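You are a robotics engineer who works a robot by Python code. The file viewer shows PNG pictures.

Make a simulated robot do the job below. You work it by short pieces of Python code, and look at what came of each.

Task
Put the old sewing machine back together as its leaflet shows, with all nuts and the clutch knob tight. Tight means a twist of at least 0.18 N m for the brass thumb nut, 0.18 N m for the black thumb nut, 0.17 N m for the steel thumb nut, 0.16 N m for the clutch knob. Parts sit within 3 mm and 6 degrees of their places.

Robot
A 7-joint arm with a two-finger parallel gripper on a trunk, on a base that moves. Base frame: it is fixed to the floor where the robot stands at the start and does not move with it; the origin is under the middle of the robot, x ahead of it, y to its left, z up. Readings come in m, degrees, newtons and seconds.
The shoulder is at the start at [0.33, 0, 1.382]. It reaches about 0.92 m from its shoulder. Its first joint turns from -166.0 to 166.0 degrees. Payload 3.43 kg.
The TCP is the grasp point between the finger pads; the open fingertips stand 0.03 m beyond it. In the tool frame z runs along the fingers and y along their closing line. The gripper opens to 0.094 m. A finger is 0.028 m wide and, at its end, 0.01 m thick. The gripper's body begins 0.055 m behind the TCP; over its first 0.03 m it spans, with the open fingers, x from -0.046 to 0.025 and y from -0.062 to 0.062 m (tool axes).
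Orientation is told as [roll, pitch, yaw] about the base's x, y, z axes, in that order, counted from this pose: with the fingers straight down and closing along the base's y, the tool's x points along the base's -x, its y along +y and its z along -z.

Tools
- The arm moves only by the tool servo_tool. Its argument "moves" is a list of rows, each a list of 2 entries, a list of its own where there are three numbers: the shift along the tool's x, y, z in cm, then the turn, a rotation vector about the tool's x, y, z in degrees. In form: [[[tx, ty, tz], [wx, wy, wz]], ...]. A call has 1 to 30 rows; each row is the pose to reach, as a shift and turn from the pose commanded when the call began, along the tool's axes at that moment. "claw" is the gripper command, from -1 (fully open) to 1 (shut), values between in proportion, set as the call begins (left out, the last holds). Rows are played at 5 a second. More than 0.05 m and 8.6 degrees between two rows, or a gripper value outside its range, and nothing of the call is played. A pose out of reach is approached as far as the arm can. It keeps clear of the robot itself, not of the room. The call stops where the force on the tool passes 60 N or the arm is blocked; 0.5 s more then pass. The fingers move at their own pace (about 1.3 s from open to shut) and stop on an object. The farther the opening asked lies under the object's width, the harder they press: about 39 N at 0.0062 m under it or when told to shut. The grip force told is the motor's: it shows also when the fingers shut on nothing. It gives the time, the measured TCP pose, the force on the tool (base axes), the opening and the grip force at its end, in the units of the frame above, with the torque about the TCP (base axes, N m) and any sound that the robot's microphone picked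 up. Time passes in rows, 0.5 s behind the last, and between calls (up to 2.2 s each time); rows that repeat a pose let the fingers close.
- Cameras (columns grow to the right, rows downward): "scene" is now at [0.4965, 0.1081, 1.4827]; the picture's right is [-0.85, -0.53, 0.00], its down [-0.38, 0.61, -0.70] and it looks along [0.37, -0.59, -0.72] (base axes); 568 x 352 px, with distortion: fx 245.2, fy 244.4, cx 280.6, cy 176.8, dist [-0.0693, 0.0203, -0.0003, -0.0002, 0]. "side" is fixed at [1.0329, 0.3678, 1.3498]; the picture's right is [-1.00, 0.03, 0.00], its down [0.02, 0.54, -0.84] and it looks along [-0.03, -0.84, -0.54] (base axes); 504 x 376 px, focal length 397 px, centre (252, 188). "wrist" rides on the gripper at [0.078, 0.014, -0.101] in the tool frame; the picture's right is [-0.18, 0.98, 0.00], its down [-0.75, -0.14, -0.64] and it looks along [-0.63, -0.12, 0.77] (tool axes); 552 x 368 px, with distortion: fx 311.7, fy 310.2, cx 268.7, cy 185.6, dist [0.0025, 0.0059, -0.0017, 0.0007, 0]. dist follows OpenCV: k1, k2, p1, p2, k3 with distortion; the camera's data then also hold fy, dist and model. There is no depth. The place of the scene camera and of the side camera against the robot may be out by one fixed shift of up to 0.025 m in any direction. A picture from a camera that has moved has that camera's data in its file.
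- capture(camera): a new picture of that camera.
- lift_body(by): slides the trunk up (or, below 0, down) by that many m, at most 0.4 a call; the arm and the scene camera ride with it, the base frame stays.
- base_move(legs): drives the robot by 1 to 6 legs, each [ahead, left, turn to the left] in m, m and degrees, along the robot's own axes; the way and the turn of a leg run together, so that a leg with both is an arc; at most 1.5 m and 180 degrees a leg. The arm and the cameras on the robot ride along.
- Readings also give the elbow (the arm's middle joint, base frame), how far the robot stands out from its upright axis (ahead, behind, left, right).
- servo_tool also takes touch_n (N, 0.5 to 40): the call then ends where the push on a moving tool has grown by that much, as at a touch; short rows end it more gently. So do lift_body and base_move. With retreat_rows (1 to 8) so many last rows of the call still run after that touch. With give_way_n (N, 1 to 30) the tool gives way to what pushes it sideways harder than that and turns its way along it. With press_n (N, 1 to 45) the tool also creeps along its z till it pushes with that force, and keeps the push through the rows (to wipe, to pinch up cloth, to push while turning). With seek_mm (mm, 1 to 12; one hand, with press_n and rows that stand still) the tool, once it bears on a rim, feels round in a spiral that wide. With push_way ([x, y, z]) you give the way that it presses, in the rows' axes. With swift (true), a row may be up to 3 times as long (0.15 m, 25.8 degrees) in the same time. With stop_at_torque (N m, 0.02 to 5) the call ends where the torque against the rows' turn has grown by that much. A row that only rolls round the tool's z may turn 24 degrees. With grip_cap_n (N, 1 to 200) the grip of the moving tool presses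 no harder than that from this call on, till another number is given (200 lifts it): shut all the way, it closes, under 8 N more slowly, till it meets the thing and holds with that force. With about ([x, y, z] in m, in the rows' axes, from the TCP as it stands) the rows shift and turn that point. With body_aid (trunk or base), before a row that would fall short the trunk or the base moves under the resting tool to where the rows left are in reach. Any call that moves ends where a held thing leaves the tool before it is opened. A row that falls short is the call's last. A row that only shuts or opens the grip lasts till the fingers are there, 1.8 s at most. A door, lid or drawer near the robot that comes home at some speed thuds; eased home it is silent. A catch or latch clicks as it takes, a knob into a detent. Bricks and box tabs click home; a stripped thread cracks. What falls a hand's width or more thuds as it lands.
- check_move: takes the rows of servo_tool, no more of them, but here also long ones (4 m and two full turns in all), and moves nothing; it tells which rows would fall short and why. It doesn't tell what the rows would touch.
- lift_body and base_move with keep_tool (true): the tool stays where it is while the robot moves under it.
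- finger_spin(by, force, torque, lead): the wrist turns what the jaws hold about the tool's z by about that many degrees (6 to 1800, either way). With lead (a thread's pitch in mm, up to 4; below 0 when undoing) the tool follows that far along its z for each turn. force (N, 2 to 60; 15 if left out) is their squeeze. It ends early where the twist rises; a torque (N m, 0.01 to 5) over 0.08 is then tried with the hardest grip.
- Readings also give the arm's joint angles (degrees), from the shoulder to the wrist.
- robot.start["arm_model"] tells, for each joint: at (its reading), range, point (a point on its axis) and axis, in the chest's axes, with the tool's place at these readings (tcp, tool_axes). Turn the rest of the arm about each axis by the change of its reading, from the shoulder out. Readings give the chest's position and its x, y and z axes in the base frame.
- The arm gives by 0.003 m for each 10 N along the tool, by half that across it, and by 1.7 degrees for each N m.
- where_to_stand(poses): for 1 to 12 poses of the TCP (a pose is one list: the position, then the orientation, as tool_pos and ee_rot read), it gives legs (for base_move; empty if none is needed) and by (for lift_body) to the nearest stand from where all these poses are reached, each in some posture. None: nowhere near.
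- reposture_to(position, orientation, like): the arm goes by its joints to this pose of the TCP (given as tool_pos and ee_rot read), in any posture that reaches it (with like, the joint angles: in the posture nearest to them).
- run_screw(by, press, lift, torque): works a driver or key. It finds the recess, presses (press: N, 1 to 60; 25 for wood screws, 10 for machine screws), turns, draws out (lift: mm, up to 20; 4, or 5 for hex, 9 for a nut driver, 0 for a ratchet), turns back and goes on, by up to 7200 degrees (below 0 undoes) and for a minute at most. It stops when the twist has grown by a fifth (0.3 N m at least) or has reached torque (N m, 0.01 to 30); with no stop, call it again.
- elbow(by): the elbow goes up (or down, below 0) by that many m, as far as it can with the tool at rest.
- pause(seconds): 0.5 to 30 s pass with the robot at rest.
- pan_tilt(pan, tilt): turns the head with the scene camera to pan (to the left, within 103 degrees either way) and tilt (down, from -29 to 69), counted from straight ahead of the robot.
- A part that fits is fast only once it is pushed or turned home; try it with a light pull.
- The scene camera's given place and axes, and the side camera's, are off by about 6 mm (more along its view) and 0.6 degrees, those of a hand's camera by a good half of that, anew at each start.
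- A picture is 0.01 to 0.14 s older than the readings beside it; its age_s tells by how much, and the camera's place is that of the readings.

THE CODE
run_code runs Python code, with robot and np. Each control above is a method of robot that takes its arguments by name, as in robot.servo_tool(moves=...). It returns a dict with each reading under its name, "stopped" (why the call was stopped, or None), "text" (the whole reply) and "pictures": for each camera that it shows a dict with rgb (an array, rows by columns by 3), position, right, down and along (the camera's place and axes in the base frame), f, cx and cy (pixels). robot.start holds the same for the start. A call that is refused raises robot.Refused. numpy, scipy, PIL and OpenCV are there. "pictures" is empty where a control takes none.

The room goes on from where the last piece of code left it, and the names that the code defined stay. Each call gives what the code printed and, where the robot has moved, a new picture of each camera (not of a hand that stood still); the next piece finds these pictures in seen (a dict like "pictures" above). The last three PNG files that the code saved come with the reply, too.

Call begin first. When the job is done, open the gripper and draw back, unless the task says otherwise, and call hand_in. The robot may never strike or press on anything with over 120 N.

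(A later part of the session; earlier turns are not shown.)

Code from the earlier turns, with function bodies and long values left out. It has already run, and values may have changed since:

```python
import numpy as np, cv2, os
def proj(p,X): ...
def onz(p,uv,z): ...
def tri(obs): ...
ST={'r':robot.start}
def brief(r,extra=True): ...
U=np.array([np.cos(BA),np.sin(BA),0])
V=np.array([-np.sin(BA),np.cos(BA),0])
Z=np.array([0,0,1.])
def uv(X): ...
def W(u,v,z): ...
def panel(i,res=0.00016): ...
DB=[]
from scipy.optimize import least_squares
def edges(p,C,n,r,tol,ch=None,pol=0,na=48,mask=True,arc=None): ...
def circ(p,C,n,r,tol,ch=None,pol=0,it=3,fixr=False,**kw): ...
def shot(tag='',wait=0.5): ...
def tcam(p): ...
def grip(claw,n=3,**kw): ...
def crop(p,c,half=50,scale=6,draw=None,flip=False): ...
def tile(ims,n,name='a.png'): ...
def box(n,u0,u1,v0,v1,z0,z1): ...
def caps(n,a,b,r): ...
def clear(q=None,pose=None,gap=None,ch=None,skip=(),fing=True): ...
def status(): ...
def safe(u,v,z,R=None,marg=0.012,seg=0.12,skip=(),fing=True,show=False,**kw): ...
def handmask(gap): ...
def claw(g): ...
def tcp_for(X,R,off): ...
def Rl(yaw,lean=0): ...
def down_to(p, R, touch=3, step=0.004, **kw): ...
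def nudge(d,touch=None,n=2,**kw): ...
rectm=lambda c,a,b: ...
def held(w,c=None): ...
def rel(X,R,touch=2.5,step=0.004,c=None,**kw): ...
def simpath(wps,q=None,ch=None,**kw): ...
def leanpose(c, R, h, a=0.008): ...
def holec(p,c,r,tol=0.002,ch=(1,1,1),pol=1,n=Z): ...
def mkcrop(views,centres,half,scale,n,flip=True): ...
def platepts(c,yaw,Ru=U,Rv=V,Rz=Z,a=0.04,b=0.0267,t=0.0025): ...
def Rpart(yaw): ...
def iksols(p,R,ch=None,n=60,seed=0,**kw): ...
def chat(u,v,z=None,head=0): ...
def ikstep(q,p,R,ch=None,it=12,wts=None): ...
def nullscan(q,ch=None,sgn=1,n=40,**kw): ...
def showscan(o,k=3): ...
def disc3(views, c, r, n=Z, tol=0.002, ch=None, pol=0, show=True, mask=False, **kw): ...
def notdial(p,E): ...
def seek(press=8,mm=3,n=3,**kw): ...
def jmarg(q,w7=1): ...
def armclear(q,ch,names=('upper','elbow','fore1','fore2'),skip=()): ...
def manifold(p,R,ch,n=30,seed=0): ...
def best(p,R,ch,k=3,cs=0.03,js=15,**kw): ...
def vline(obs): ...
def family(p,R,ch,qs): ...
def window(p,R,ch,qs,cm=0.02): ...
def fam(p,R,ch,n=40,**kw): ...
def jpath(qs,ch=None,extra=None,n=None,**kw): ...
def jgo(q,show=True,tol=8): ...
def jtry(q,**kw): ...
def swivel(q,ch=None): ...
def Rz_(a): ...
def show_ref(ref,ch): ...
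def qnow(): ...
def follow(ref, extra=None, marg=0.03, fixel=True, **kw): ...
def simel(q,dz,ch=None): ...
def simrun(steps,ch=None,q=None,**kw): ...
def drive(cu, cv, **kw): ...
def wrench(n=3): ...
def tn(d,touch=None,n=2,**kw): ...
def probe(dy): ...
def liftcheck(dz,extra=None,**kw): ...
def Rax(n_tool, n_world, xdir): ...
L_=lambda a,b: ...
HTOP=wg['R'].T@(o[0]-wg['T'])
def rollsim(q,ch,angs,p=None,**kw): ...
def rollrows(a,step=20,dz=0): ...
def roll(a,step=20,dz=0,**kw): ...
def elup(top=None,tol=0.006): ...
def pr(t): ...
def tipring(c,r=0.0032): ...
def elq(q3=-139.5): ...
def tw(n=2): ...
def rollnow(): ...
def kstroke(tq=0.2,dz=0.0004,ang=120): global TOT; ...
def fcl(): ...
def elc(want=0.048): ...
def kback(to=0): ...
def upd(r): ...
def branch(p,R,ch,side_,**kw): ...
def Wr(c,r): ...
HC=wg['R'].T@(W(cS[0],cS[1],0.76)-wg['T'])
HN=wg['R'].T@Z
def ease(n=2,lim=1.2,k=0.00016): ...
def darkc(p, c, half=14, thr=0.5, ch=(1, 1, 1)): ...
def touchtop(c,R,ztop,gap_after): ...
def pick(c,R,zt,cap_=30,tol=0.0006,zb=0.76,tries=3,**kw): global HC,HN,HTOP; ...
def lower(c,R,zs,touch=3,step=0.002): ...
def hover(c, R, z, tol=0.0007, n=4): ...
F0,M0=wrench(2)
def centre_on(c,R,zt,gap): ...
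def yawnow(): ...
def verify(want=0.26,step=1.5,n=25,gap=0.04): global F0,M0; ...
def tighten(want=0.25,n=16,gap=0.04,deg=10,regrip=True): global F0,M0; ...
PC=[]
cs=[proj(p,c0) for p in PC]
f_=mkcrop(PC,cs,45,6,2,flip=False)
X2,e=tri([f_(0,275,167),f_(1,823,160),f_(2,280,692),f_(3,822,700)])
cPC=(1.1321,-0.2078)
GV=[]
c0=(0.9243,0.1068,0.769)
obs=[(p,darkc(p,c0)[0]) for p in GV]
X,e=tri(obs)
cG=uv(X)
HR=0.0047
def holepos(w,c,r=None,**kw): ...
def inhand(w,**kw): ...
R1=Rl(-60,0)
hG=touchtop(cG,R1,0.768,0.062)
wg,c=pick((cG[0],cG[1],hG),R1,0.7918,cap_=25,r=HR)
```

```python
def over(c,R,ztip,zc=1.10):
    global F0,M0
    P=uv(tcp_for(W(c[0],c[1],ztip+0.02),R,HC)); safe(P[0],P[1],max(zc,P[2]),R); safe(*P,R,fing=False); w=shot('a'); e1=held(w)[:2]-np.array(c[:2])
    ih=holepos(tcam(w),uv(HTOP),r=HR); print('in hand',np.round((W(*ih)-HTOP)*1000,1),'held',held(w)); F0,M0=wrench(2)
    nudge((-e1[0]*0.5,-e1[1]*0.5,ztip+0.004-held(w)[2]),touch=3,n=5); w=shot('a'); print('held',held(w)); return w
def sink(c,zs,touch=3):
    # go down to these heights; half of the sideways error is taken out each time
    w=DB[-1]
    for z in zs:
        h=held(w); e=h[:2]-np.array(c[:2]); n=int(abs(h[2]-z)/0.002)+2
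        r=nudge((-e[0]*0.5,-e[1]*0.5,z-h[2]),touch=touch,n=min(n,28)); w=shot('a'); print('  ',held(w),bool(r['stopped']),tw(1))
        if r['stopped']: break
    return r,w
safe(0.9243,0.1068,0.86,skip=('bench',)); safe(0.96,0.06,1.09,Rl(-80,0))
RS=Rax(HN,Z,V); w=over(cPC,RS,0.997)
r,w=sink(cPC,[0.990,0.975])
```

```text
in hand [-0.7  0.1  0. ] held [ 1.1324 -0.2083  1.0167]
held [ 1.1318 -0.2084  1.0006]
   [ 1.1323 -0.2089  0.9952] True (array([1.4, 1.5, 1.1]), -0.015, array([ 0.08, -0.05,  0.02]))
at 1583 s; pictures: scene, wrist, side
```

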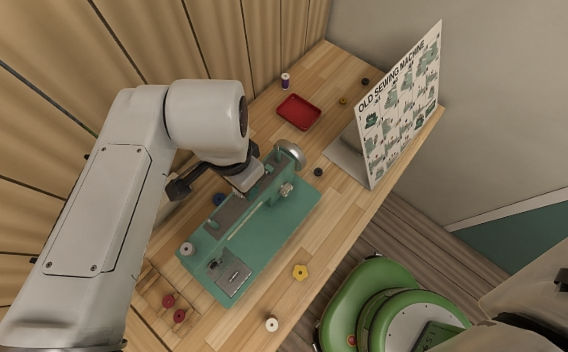

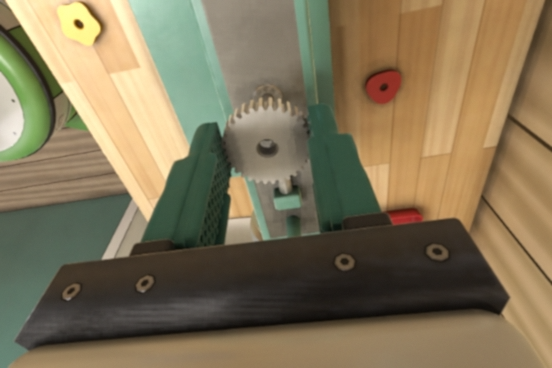

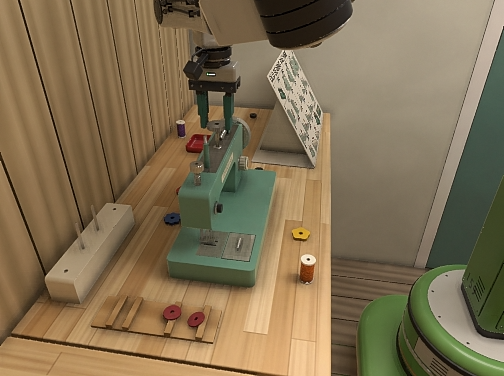

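```python
def slide(zend,touch=4,maxit=8,zseat=None):
    # down along a post, yielding to sideways forces, till it bears from below
    for i in range(maxit):
        ease(); w=shot('a'); h=held(w); dz=zend-h[2]
        if dz>-0.0005: break
        r=nudge((0,0,max(dz,-0.024)),touch=touch,n=min(28,int(min(-dz,0.024)/0.0015)+2)); w=shot('a'); F=tw(1)[0]; print('  ',held(w),bool(r['stopped']),F)
        if r['stopped'] and abs(held(w)[2]-h[2])<0.0008 and np.hypot(F[0],F[1])<2.5: break
        if zseat is not None and held(w)[2]<zseat+0.001 and (r['stopped'] or F[2]>2): break
    return w
HC=HC+np.array([-0.0007,0,0]); HTOP=HTOP+np.array([-0.0007,0,0])
nudge((0.0002,0.0010,0)); w=slide(0.948,zseat=0.9515)
print(holepos(tcam(w),uv(HTOP),r=HR), uv(HTOP)); status()
```

```text
[ 1.1322 -0.208   0.9716] False [-0.1  0.   0.2]
   [ 1.1325 -0.2083  0.9538] True [-0.2  2.8  0.8]
   [ 1.1326 -0.207   0.9513] True [-0.  -0.6  0.8]
[-0.0007  0.0002  0.0223] [-0.0016  0.      0.0223]
uv [ 1.132  -0.2058  0.984 ] rot [  0.2  -0.3 -90.3] q [-73.9, 72.0, 112.5, 118.2, -63.2, -79.5, 39.7] elb [0.9537 0.0628 1.2637] gap 0.0411 F [-0.5, 0.1, 1.4] clr [(0.0008, 'fing', 'arm'), (0.04, 'body', 'postC'), (0.0564, 'cam', 'postL')]
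at 1599 s; pictures: scene, wrist, side
```

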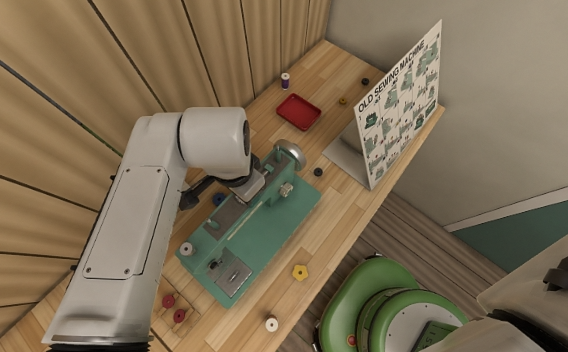

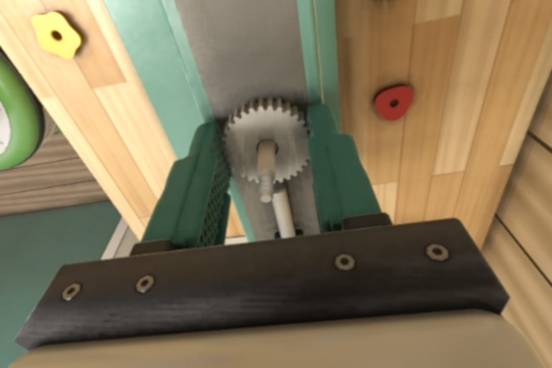

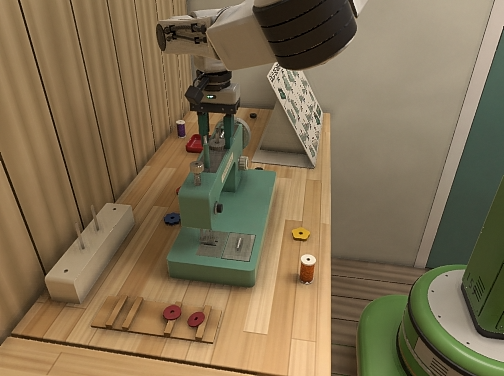

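```python
r=nudge((0,0,-0.002),n=3); w=shot('a'); print(held(w),tw(1)); nudge((0,0,0.0015))
grip(claw(0.056),n=4,grip_cap_n=200); nudge((0,0,0.07),n=5); w=shot('a'); status()
tile([crop(w,proj(w,W(*cPC,0.965)),55,6,[(Wr((*cPC,0.9615),0.0218),(255,0,0))])],1,'a.png')
tile([panel(11,0.00006)[200:900,300:1100],panel(12,0.00006)[200:900,300:1100],panel(13,0.00006)[200:900,300:1100],panel(14,0.00006)[200:900,300:1100]],2,'b.png')
```

```text
[ 1.1324 -0.2075  0.9515] (array([1. , 1.2, 3.7]), 0.015, array([ 0.  , -0.03, -0.02]))
uv [ 1.1312 -0.2078  1.0547] rot [  0.3  -0.3 -90.1] q [-73.9, 77.0, 105.0, 124.0, -70.7, -84.8, 37.4] elb [0.9558 0.0711 1.2996] gap 0.0559 F [-0.2, 0.9, 0.4] clr [(0.0362, 'fing', 'postC'), (0.1108, 'body', 'postC'), (0.1262, 'cam', 'postL')]
at 1605 s; pictures: scene, wrist, side, a.png, b.png
```

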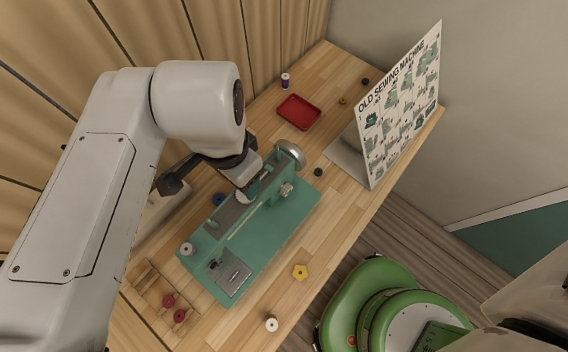

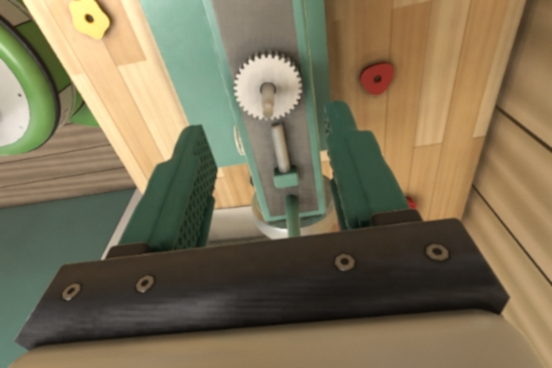

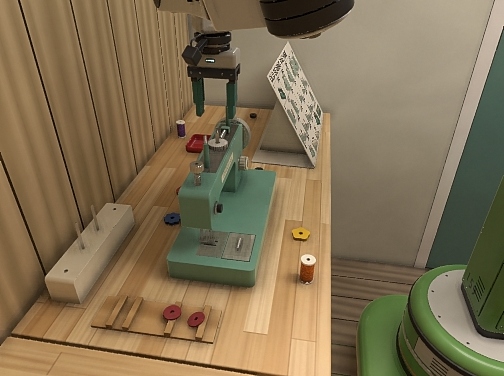

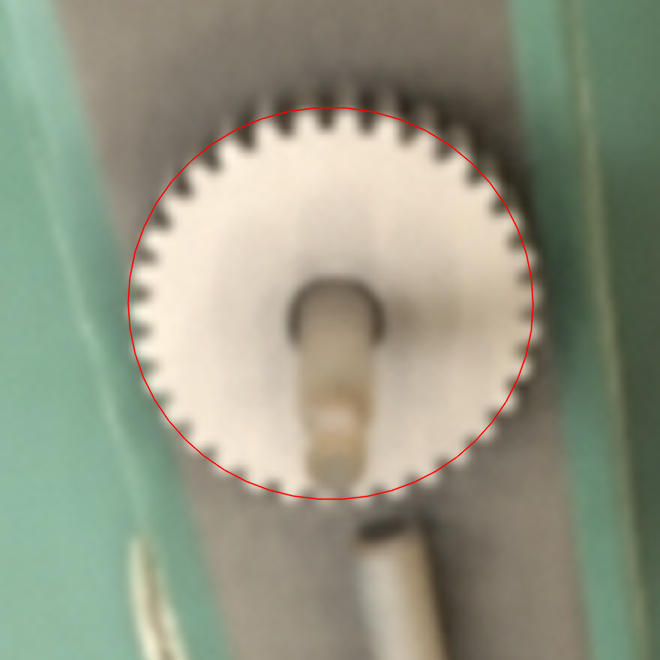

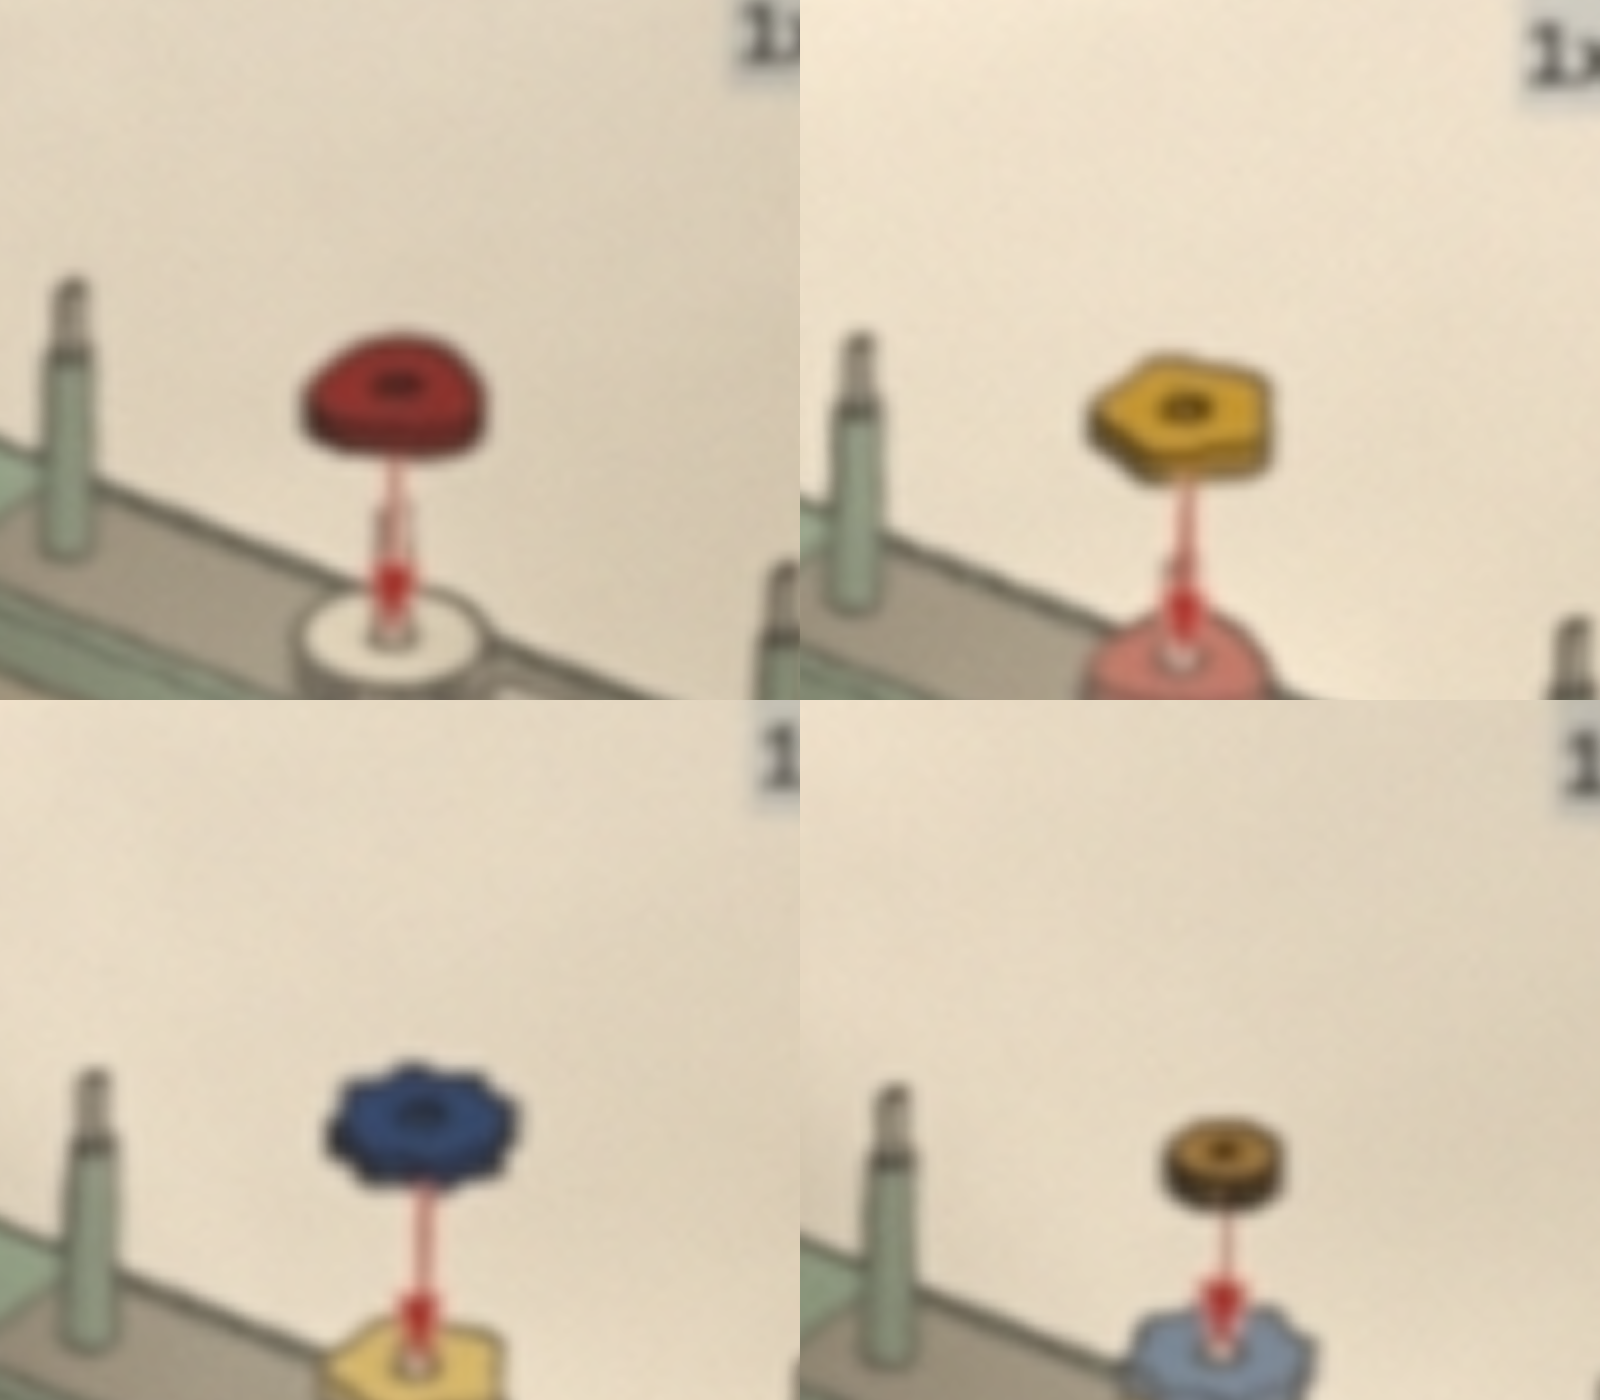

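```python
box('stack',1.110,1.154,-0.230,-0.186,0.95,0.9615)
simrun([(1.255,-0.301,1.10,Rl(-90,0)),(1.255,-0.301,0.86,Rl(-90,0)),(1.255,-0.301,0.84,Rl(-170,0)),(1.255,-0.301,0.84,Rl(-60,0)),(1.255,-0.301,0.792,Rl(-90,0))],gap=0.056,skip=('bench',))
safe(1.14,-0.21,1.10); safe(1.255,-0.301,1.10,Rl(-90,0)); safe(1.255,-0.301,0.87,Rl(-90,0))
CV=[]
for yaw,z in [(-175,0.84),(-120,0.83),(-70,0.83)]:
    safe(1.255,-0.301,z,Rl(yaw,0)); CV.append(shot('c')); print(qnow(),clear(qnow())[0])
c0=(1.255,-0.301,0.7675)
tile([crop(p,proj(p,W(*c0)),60,4,[(W(*c0),(255,255,0))]) for p in CV],3)
```

```text
(1.255, -0.301, 1.1) [-49.  78.  93. 103. -78. -90.  35.] 0.0 (0.0334, 'fing', 'postC') [ 1.0892 -0.0156  1.3153] (0.0794, 'fore2', 'wall')
   (1.255, -0.301, 0.86) [-46.  60. 108.  81. -61. -70.  44.] 0.0 (0.0306, 'body', 'wheel') [ 1.0657 -0.0624  1.1947] (0.066, 'fore1', 'postL')
   (1.255, -0.301, 0.84) [-40.  66. 118.  77. -69. -59. 121.] 0.0001 (0.0308, 'fing', 'bed') [ 1.0949 -0.0738  1.224 ] (0.0836, 'fore2', 'wall')
   (1.255, -0.301, 0.84) [-47.  55. 105.  78. -56. -71.  18.] 0.0001 (0.0276, 'fing', 'bed') [ 1.0508 -0.0715  1.1692] (0.0387, 'fore1', 'postL')
   (1.255, -0.301, 0.792) [-43.  54. 109.  69. -59. -63.  49.] 0.0 (0.0225, 'fore1', 'postL') [ 1.0611 -0.0911  1.1643] (0.0225, 'fore1', 'postL')
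[-40.   66.2 118.7  76.7 -70.1 -58.6 126.5] (0.0399, 'body', 'wheel')
[-42.5  61.1 113.5  75.9 -64.2 -62.8  74.3] (0.0282, 'fing', 'bed')
[-45.7  55.3 106.5  76.5 -57.7 -68.8  27.8] (0.0274, 'fing', 'bed')
at 1619 s; pictures: scene, wrist, side, a.png
```

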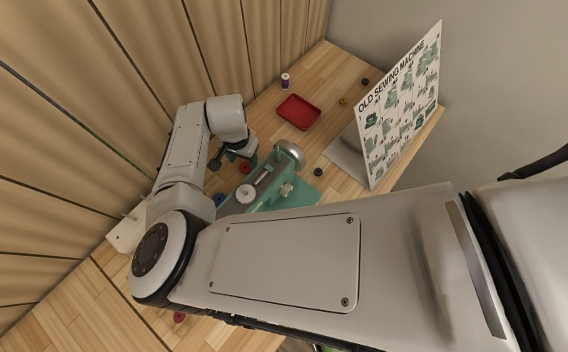

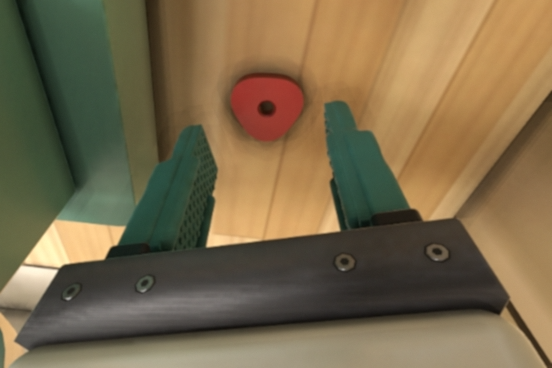

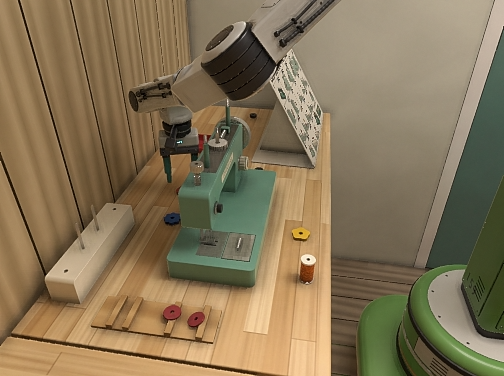

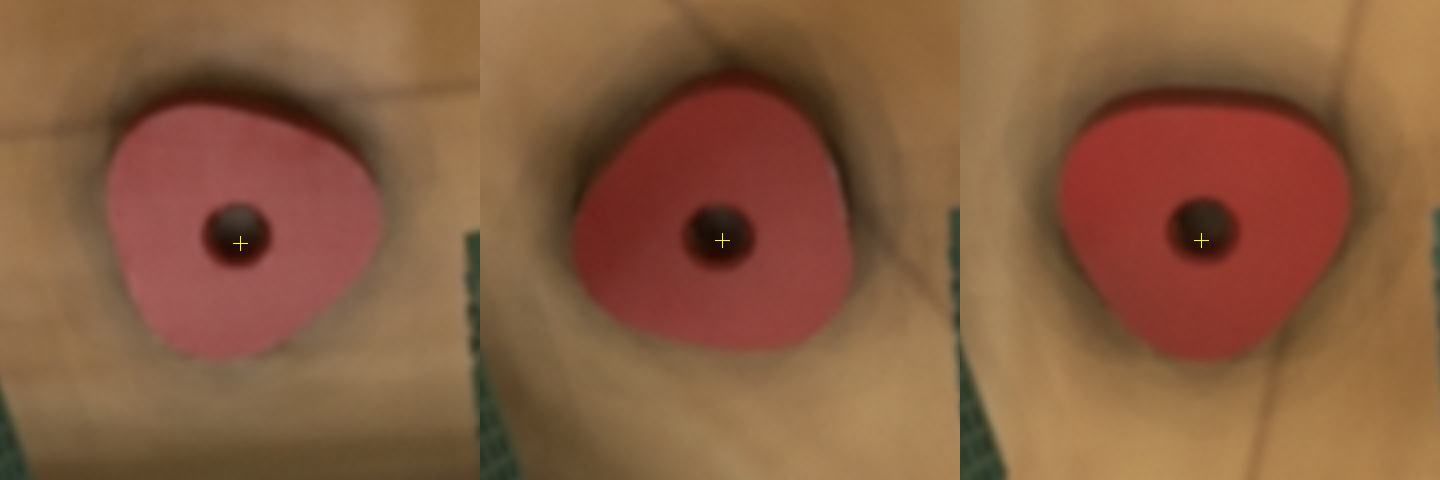

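```python
def lobes(p,c,n,ch,r0=0.0185,tol=0.006,mask=False,arc=None,a_=None,b_=None):
    # outline r(th)=r0+e*cos(n(th-th0)); th from +U toward +V
    E,wt,a,b=edges(p,W(*c),Z,r0,tol,ch=ch,pol=-1,na=120,mask=False); d=E-W(*c); th=np.arctan2(d@V,d@U); rr=np.hypot(d@U,d@V)
    if mask:
        ms=handmask(p['gap']); q=np.round(proj(p,E)).astype(int); k=~(ms[q[:,1],q[:,0]]>0) if ms[300,276]>0 else ms[q[:,1],q[:,0]]>0; th,rr=th[k],rr[k]
    A=np.c_[np.ones(len(th)),np.cos(th),np.sin(th),np.cos(n*th),np.sin(n*th)]
    s_=least_squares(lambda x:A@x-rr*1000,[r0*1000,0,0,0,0],loss='cauchy',f_scale=0.2); x=s_.x
    th0=np.degrees(np.arctan2(x[4],x[3]))/n; print('  r %.1f e %.2f th0 %.1f off %.1f %.1f med %.2f n %d'%(x[0],np.hypot(x[3],x[4]),th0,x[1],x[2],np.median(abs(s_.fun)),len(th)))
    return th0,x[0]/1000,np.hypot(x[3],x[4])/1000
def outl(c,n,th0,r,e):
    th=np.radians(np.arange(0,361,3)); rr=r+e*np.cos(n*(th-np.radians(th0))); return np.array([W(c[0]+a*np.cos(t),c[1]+a*np.sin(t),c[2]) for a,t in zip(rr,th)])
RCH=(1,0,0)
obs=[(p,darkc(p,c0,ch=RCH)[0]) for p in CV]; X,e=tri(obs); cR=uv(X); print(cR,e)
cR,rr_=disc3(CV,cR,0.0047,tol=0.0014,ch=RCH,pol=1)
L=[lobes(p,cR,3,(1,-2,0)) for p in CV]
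tile([crop(p,proj(p,W(*c0)),60,4,[(Wr(cR,rr_),(255,255,0)),(outl(cR,3,*l),(255,255,0))]) for p,l in zip(CV,L)],3)
```

```text
[ 1.2549 -0.3006  0.7654] [0.67   1.0382 0.4332]
disc [ 1.2551 -0.3005  0.7656] 0.0051 med 0.17
  r 21.2 e 1.31 th0 41.9 off 1.7 0.7 med 0.32 n 120
  r 19.9 e 2.63 th0 41.5 off 0.2 0.7 med 0.31 n 120
  r 21.2 e 1.79 th0 39.2 off -0.5 1.3 med 0.21 n 120
at 1619 s; pictures: a.png
```

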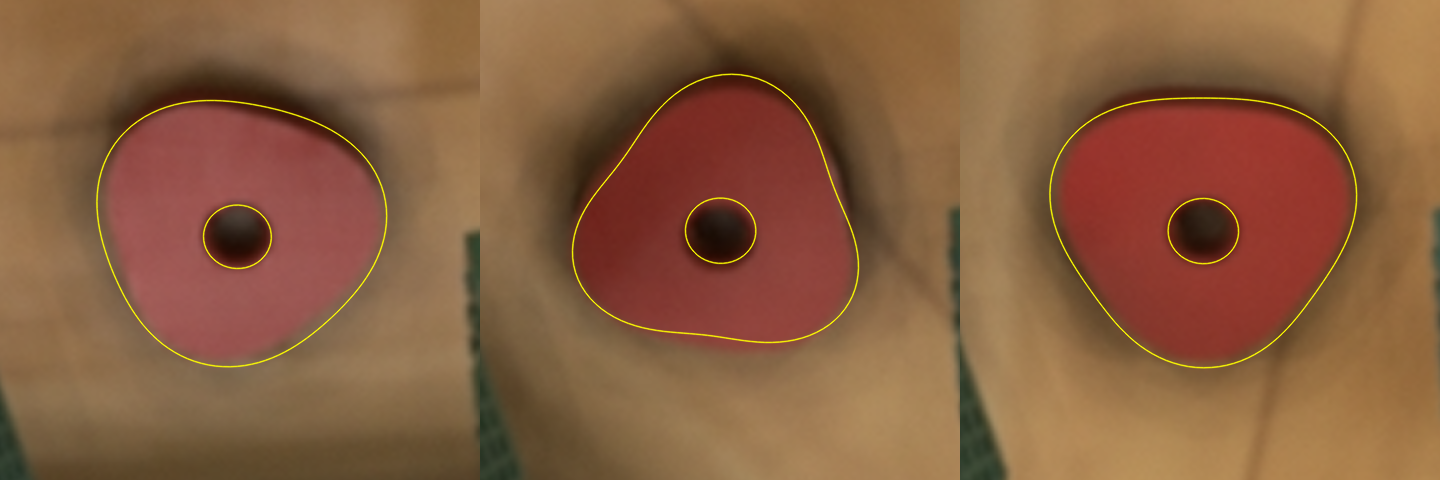

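```python
def chroma(p,kind):
    im=p['rgb'].astype(float); s_=im.sum(2)+30; r_,g_,b_=[im[...,i]/s_ for i in range(3)]
    sc={'red':(r_-g_),'blue':(b_-r_),'yellow':(g_-b_)}[kind]*400+100
    q=dict(p); q['rgb']=np.repeat(np.clip(sc,0,255).astype(np.uint8)[...,None],3,2); return q
def pick(c,R,zt,cap_=30,tol=0.0006,zb=0.76,tries=3,off=(0,0),**kw):
    # off: where the bore should lie in the tool's x, y
    global HC,HN,HTOP
    w=shot('pk'); c=holepos(w,c,**kw); print('centre',c); o3=R@np.array([off[0],off[1],0])
    r=down_to(W(c[0],c[1],zt)-o3,R,touch=3)
    if r['stopped']: brief(r); raise RuntimeError('touch on the way down')
    for i in range(tries+1):
        w=shot('pk'); c=holepos(w,c,**kw); t=w['R'].T@(W(*c)-w['T'])-[off[0],off[1],0]; dz=zt-uv(w['T'])[2]; print('  tool',np.round(t,4),'dz',round(dz,4))
        if (abs(t[0])<tol and abs(t[1])<0.0015 and abs(dz)<0.001) or i==tries: break
        tn((t[0]*0.7,t[1]*0.7,-dz*0.7),touch=3)
    r=grip(1,n=6,grip_cap_n=cap_); wg=shot('pkg'); c=holepos(wg,c,**kw)
    HC=wg['R'].T@(W(c[0],c[1],zb)-wg['T']); HN=wg['R'].T@Z; HTOP=wg['R'].T@(W(*c)-wg['T'])
    print('gap',r['finger_gap'],'grip',r['grip_force'],'HC',HC,'HN',HN,'F',ST['r']['mean force'])
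    return wg,c
L=[lobes(chroma(p,'red'),cR,3,(1,0,0),r0=0.02,tol=0.005) for p in CV]
R1=Rl(-109,0); safe(1.255,-0.301,0.83,R1); upd(robot.elbow(by=0.03))
hR=touchtop(cR,R1,0.767,0.056); status()
print([holepos(p,(cR[0],cR[1],hR),r=0.005,ch=RCH) for p in CV])
```

```text
r 21.0 e 1.35 th0 40.3 off 1.5 0.6 med 0.24 n 120
  r 20.6 e 1.60 th0 35.1 off -0.3 0.1 med 0.26 n 120
  r 21.0 e 1.70 th0 38.4 off -0.4 1.1 med 0.17 n 120
touch True top 0.7689 F 1.41
uv [ 1.2552 -0.3002  0.8102] rot [  -0.2   -0.2 -109. ] q [-38.6, 63.2, 119.3, 71.4, -70.0, -56.2, 62.9] elb [ 1.093  -0.089   1.2069] gap 0.0558 F [0.2, -0.3, -0.2] clr [(0.02, 'fing', 'bench'), (0.0371, 'body', 'arm'), (0.0507, 'neck', 'wheel')]
[array([ 1.2569, -0.3006,  0.7689]), array([ 1.2553, -0.3   ,  0.7689]), array([ 1.2549, -0.2989,  0.7689])]
at 1630 s; pictures: scene, wrist, side
```

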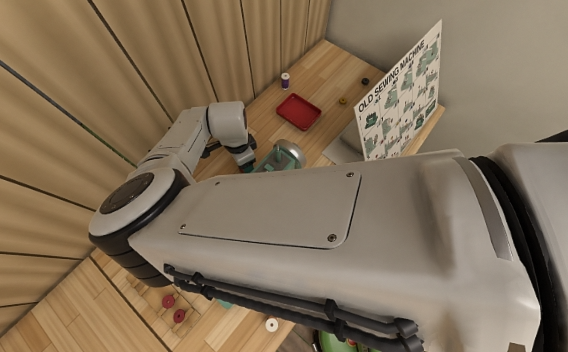

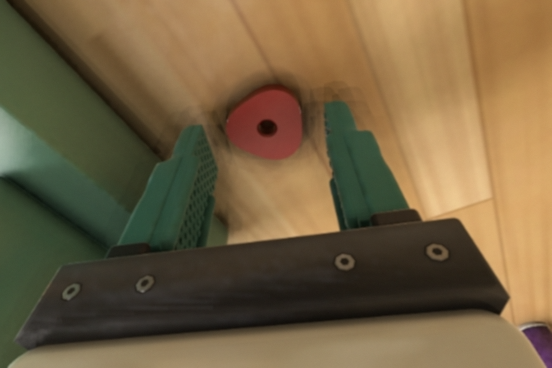

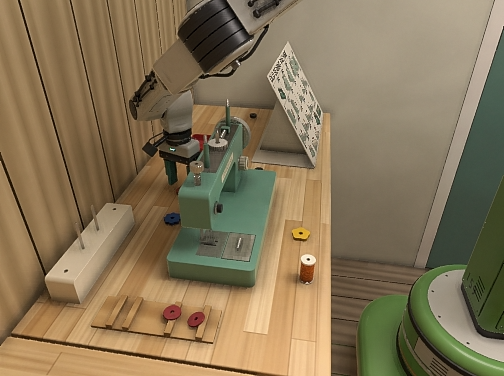

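```python
HR=0.005
wg,c=pick((1.2553,-0.3,0.7678),R1,0.7918,cap_=25,off=(0,0.0016),r=HR,ch=RCH)
l=lobes(chroma(wg,'red'),c,3,(1,0,0),r0=0.02,tol=0.004); print(yawnow())
tile([crop(wg,proj(wg,W(*c)),65,5,[(Wr(c,HR),(255,255,0)),(outl(c,3,l[0],0.0202,0.0016),(255,255,0))])],1)
```

```text
centre [ 1.2551 -0.3004  0.7678]
  tool [0.0003 0.0007 0.0234] dz 0.0006
gap 0.0394 grip 22.9 HC [0.0001 0.0001 0.0312] HN [ 0.0042 -0.0002 -1.    ] F [-0.3, -0.25, 1.09]
  r 20.0 e 1.42 th0 36.6 off 0.5 0.5 med 0.34 n 118
-108.93999999999998
at 1636 s; pictures: scene, wrist, side, a.png
```

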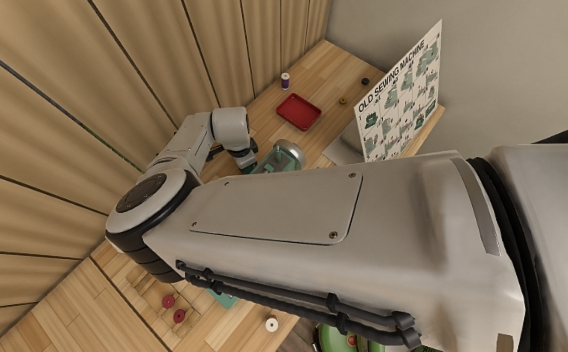

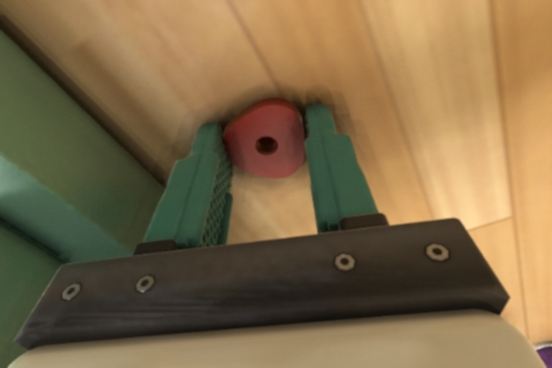

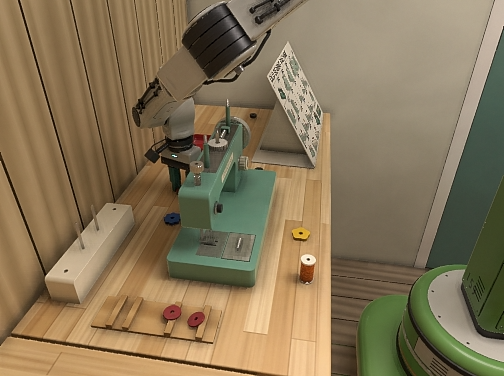

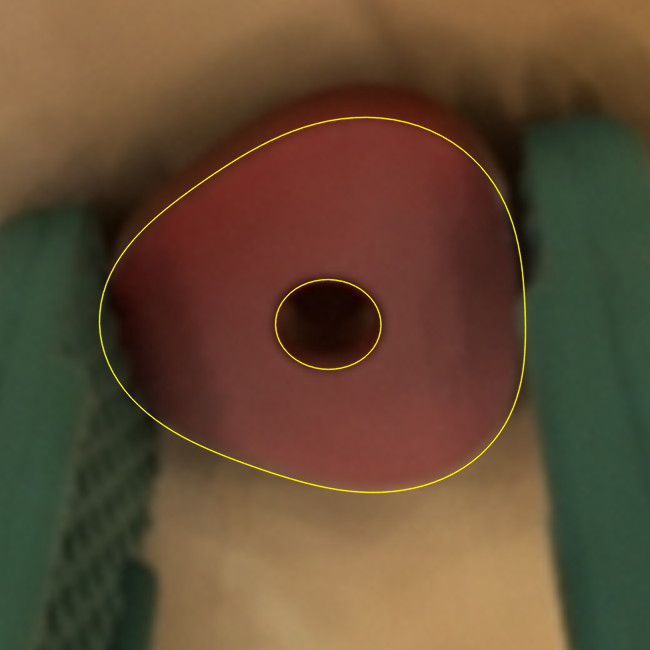

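```python
def over(c,R,ztip,zc=1.10,**kw):
    global F0,M0
    P=uv(tcp_for(W(c[0],c[1],ztip+0.02),R,HC)); safe(P[0],P[1],max(zc,P[2]),R); safe(*P,R,fing=False); w=shot('a'); e1=held(w)[:2]-np.array(c[:2])
    ih=holepos(tcam(w),uv(HTOP),r=HR,**kw); print('in hand',np.round((W(*ih)-HTOP)*1000,1),'held',held(w)); F0,M0=wrench(2)
    nudge((-e1[0]*0.5,-e1[1]*0.5,ztip+0.004-held(w)[2]),touch=3,n=5); w=shot('a'); print('held',held(w)); return w
def Ry(yaw): return Rax(HN,Z,Rl(yaw,0)[:,0])
safe(1.255,-0.301,0.87,skip=('bench',)); safe(1.25,-0.29,1.10)
RS=Ry(-117); w=over(cPC,RS,0.997,ch=RCH)
r,w=sink(cPC,[0.990,0.978])
```

```text
in hand [-0.7 -0.2  0. ] held [ 1.1322 -0.2073  1.0163]
held [ 1.1326 -0.2082  1.0019]
   [ 1.1321 -0.2071  0.9907] False (array([-0.1,  0.4, -0.3]), -0.03, array([ 0.01, -0.01,  0.03]))
   [ 1.1331 -0.2083  0.9823] True (array([-2.1,  2.1,  0.5]), 0.031, array([ 0.07,  0.07, -0.03]))
at 1650 s; pictures: scene, wrist, side
```

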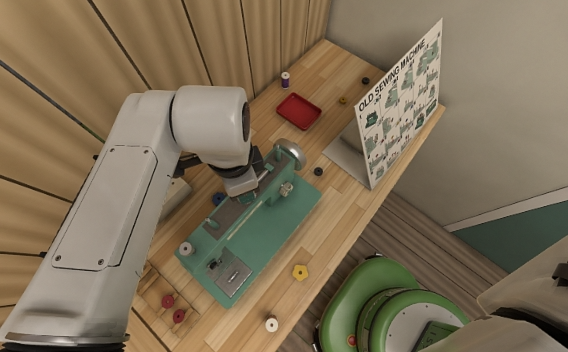

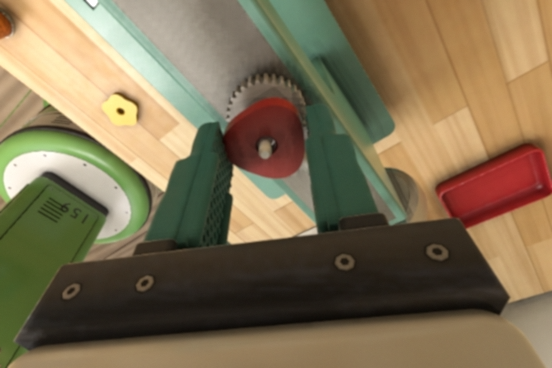

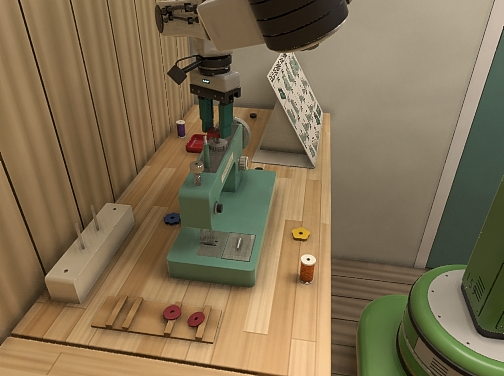

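```python
def seat(zseat,gap,up=0.07):
    w=slide(zseat-0.003,zseat=zseat)
    r=nudge((0,0,-0.0015),n=3); w=shot('a'); F=tw(1)[0]; print('seat',held(w),F)
    if held(w)[2]>zseat+0.002: raise RuntimeError('not down')
    nudge((0,0,0.0012)); grip(claw(gap),n=4,grip_cap_n=200); nudge((0,0,up),n=5); return shot('a')
w=seat(0.9615,0.054); status()
c=(*cPC,0.9695); l=lobes(chroma(w,'red'),c,3,(1,0,0),r0=0.02,tol=0.004)
tile([crop(w,proj(w,W(*c)),55,6,[(outl(c,3,l[0],0.0202,0.0016),(255,255,0))])],1,'a.png')
```

```text
[ 1.1333 -0.2081  0.9611] True [-0.6 -0.   1.1]
seat [ 1.1333 -0.2081  0.9611] [-0.8  0.2  3.4]
uv [ 1.132  -0.2068  1.0615] rot [   0.1    0.4 -117. ] q [-73.0, 79.2, 104.5, 124.8, -72.4, -84.6, 62.8] elb [0.9605 0.0721 1.3106] gap 0.0544 F [-0.3, 0.3, 1.1] clr [(0.041, 'fing', 'postC'), (0.112, 'body', 'postL'), (0.143, 'cam', 'postL')]
  r 19.8 e 1.59 th0 28.5 off 1.9 0.8 med 0.14 n 120
at 1663 s; pictures: scene, wrist, side, a.png
```

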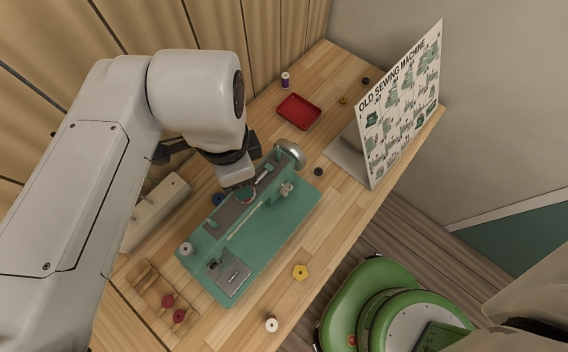

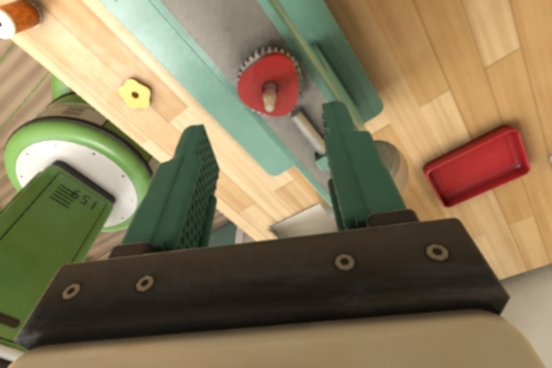

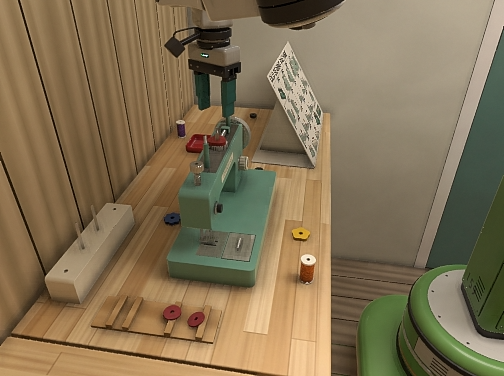

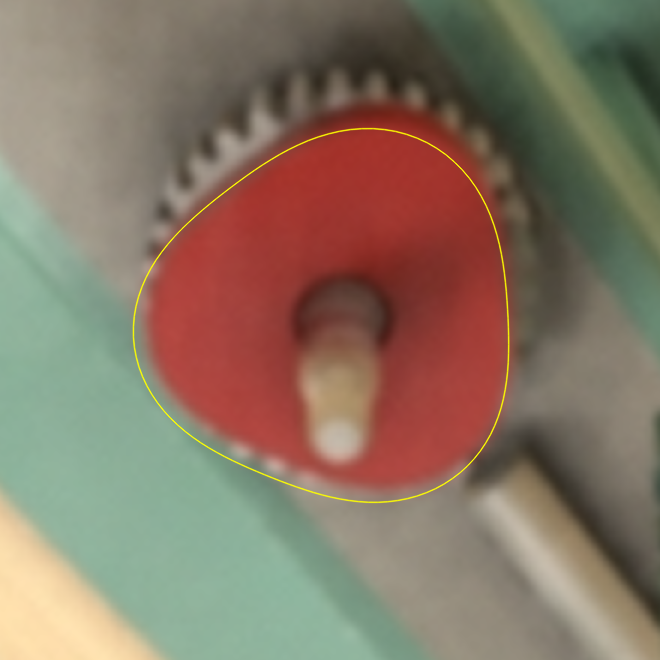

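```python
box('stack',1.110,1.154,-0.230,-0.186,0.95,0.9695)
safe(1.1325,-0.208,1.11,Rl(-90,0)); drive(0.66,-0.30); status()
simrun([(0.9356,-0.1685,1.05,Rl(-90,0)),(0.9356,-0.1685,0.84,Rl(-90,0)),(0.9356,-0.1685,0.84,Rl(60,0)),(0.9356,-0.1685,0.792,Rl(0,0)),(0.9356,-0.1685,0.792,Rl(-90,0))],gap=0.056,skip=('bench',))
safe(0.9356,-0.1685,1.05,Rl(-90,0)); safe(0.9356,-0.1685,0.86,Rl(-90,0))
CV=[]
for yaw,z in [(-90,0.84),(-20,0.83),(60,0.83)]:
    safe(0.9356,-0.1685,z,Rl(yaw,0)); CV.append(shot('c')); print(qnow(),clear(qnow())[0])
c0=(0.9356,-0.1685,0.7675); YCH=(1,1,0)
obs=[(p,darkc(p,c0,ch=YCH)[0]) for p in CV]; X,e=tri(obs); cY=uv(X); print(cY,e)
cY,rr_=disc3(CV,cY,0.005,tol=0.0014,ch=YCH,pol=1)
L=[lobes(chroma(p,'yellow'),cY,5,(1,0,0),r0=0.02,tol=0.005) for p in CV]
tile([crop(p,proj(p,W(*c0)),60,4,[(Wr(cY,rr_),(0,0,255)),(outl(cY,5,*l),(0,0,255))]) for p,l in zip(CV,L)],3)
```

```text
drive None [0.2664, -0.3611, -11.0] [ 0.6623 -0.304   1.3887] (0.084, 'fing', 'postC')
uv [ 0.974  -0.2489  1.1113] rot [  0.   -0.1 -90.2] q [-73.2, 79.5, 96.2, 126.8, -77.9, -91.3, 35.9] elb [0.8026 0.0321 1.32  ] gap 0.0544 F [0.6, -0.9, 0.4] clr [(0.1434, 'fing', 'postR'), (0.1862, 'body', 'postR'), (0.2286, 'cam', 'postL')]
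   (0.9356, -0.1685, 1.05) [-90.  78. 106. 126. -71. -84.  52.] 0.0 (0.1428, 'fing', 'stack') [0.6983 0.0568 1.3013] (0.2494, 'fore2', 'postL')
   (0.9356, -0.1685, 0.84) [-89.  62. 125. 102. -52. -67.  60.] 0.0 (0.0384, 'fing', 'bed') [0.6996 0.0113 1.1932] (0.1361, 'fore2', 'postL')
   (0.9356, -0.1685, 0.84) [-124.   28.  114.  107.  -25.  -94.  -54.] 0.0 (0.0359, 'fing', 'bed') [ 0.6017 -0.1534  1.0531] (0.1711, 'fore2', 'arm')
   (0.9356, -0.1685, 0.792) [-107.   39.  117.   97.  -35.  -79.   -8.] 0.0 (0.0377, 'fing', 'bed') [ 0.6281 -0.0817  1.0914] (0.142, 'fore2', 'arm')
   (0.9356, -0.1685, 0.792) [-87.  59. 127.  94. -50. -61.  61.] 0.0 (0.0312, 'fing', 'bed') [ 0.7111 -0.0019  1.1757] (0.1177, 'fore2', 'arm')
[-89.1  61.5 124.5 102.6 -51.6 -67.7  59. ] (0.0394, 'fing', 'bed')
[-103.6   46.1  117.1  102.5  -40.5  -80.1    5.3] (0.0412, 'fing', 'bench')
[-124.7   27.5  114.3  105.1  -25.1  -92.8  -53.5] (0.0376, 'fing', 'bed')
[ 0.9355 -0.1686  0.7675] [0.1642 0.8726 0.7907]
disc [ 0.9353 -0.1688  0.7678] 0.0047 med 0.24
  r 20.5 e 1.61 th0 -18.1 off 0.8 0.9 med 0.15 n 120
  r 20.7 e 1.51 th0 -18.6 off -0.2 0.3 med 0.19 n 120
  r 20.8 e 1.44 th0 -19.9 off 0.9 -0.2 med 0.30 n 120
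at 1677 s; pictures: scene, wrist, side, a.png
```

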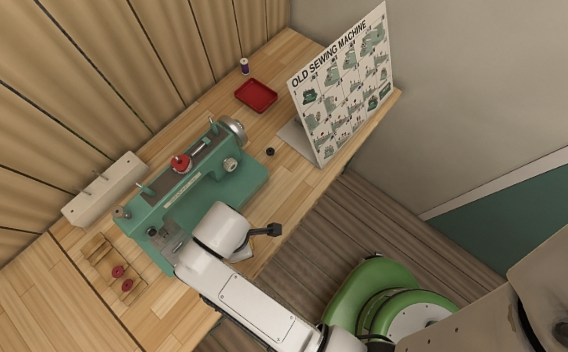

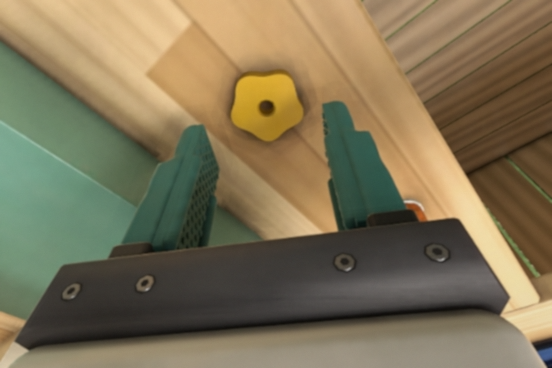

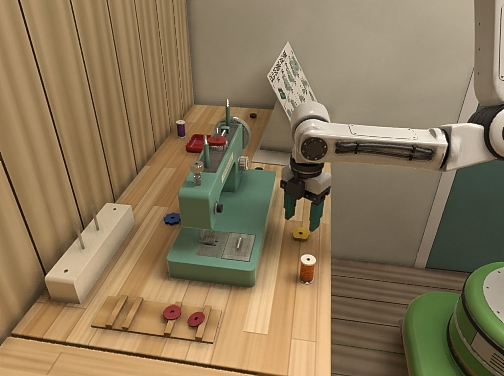

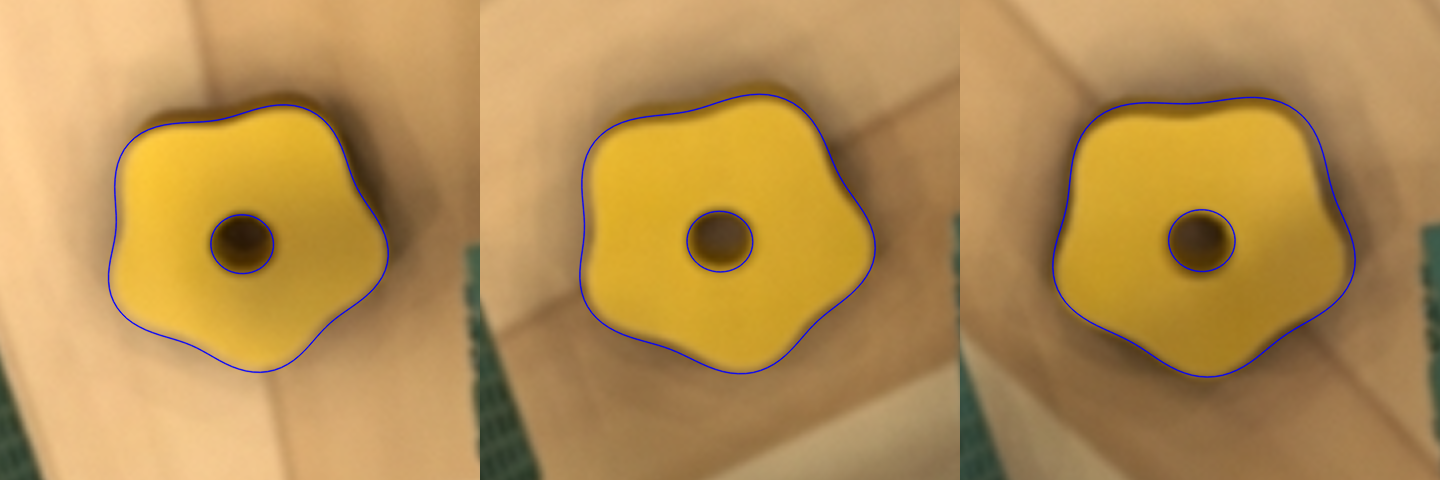

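```python
HR=0.0047; R1=Rl(-18,0); safe(0.9354,-0.1687,0.815,R1,skip=('bench',))
wg,c=pick((0.9354,-0.1687,0.7678),R1,0.7918,cap_=25,r=HR,ch=YCH)
l=lobes(chroma(wg,'yellow'),c,5,(1,0,0),r0=0.02,tol=0.004); y_=yawnow(); print(y_)
tile([crop(wg,proj(wg,W(*c)),65,5,[(Wr(c,HR),(0,0,255)),(outl(c,5,l[0],0.0202,0.0016),(0,0,255))])],1)
```

```text
centre [ 0.9342 -0.1688  0.7678]
  tool [-0.001   0.0014  0.0249] dz -0.0008
  tool [-0.0005 -0.0002  0.025 ] dz -0.001
  tool [0.0004 0.0002 0.0238] dz 0.0002
gap 0.0391 grip 22.8 HC [0.0006 0.0003 0.0316] HN [-0.0002  0.0013 -1.    ] F [-0.36, -0.27, 0.75]
  r 21.6 e 1.52 th0 -18.5 off -0.7 -0.1 med 0.43 n 120
-18.240000000000002
at 1688 s; pictures: scene, wrist, side, a.png
```

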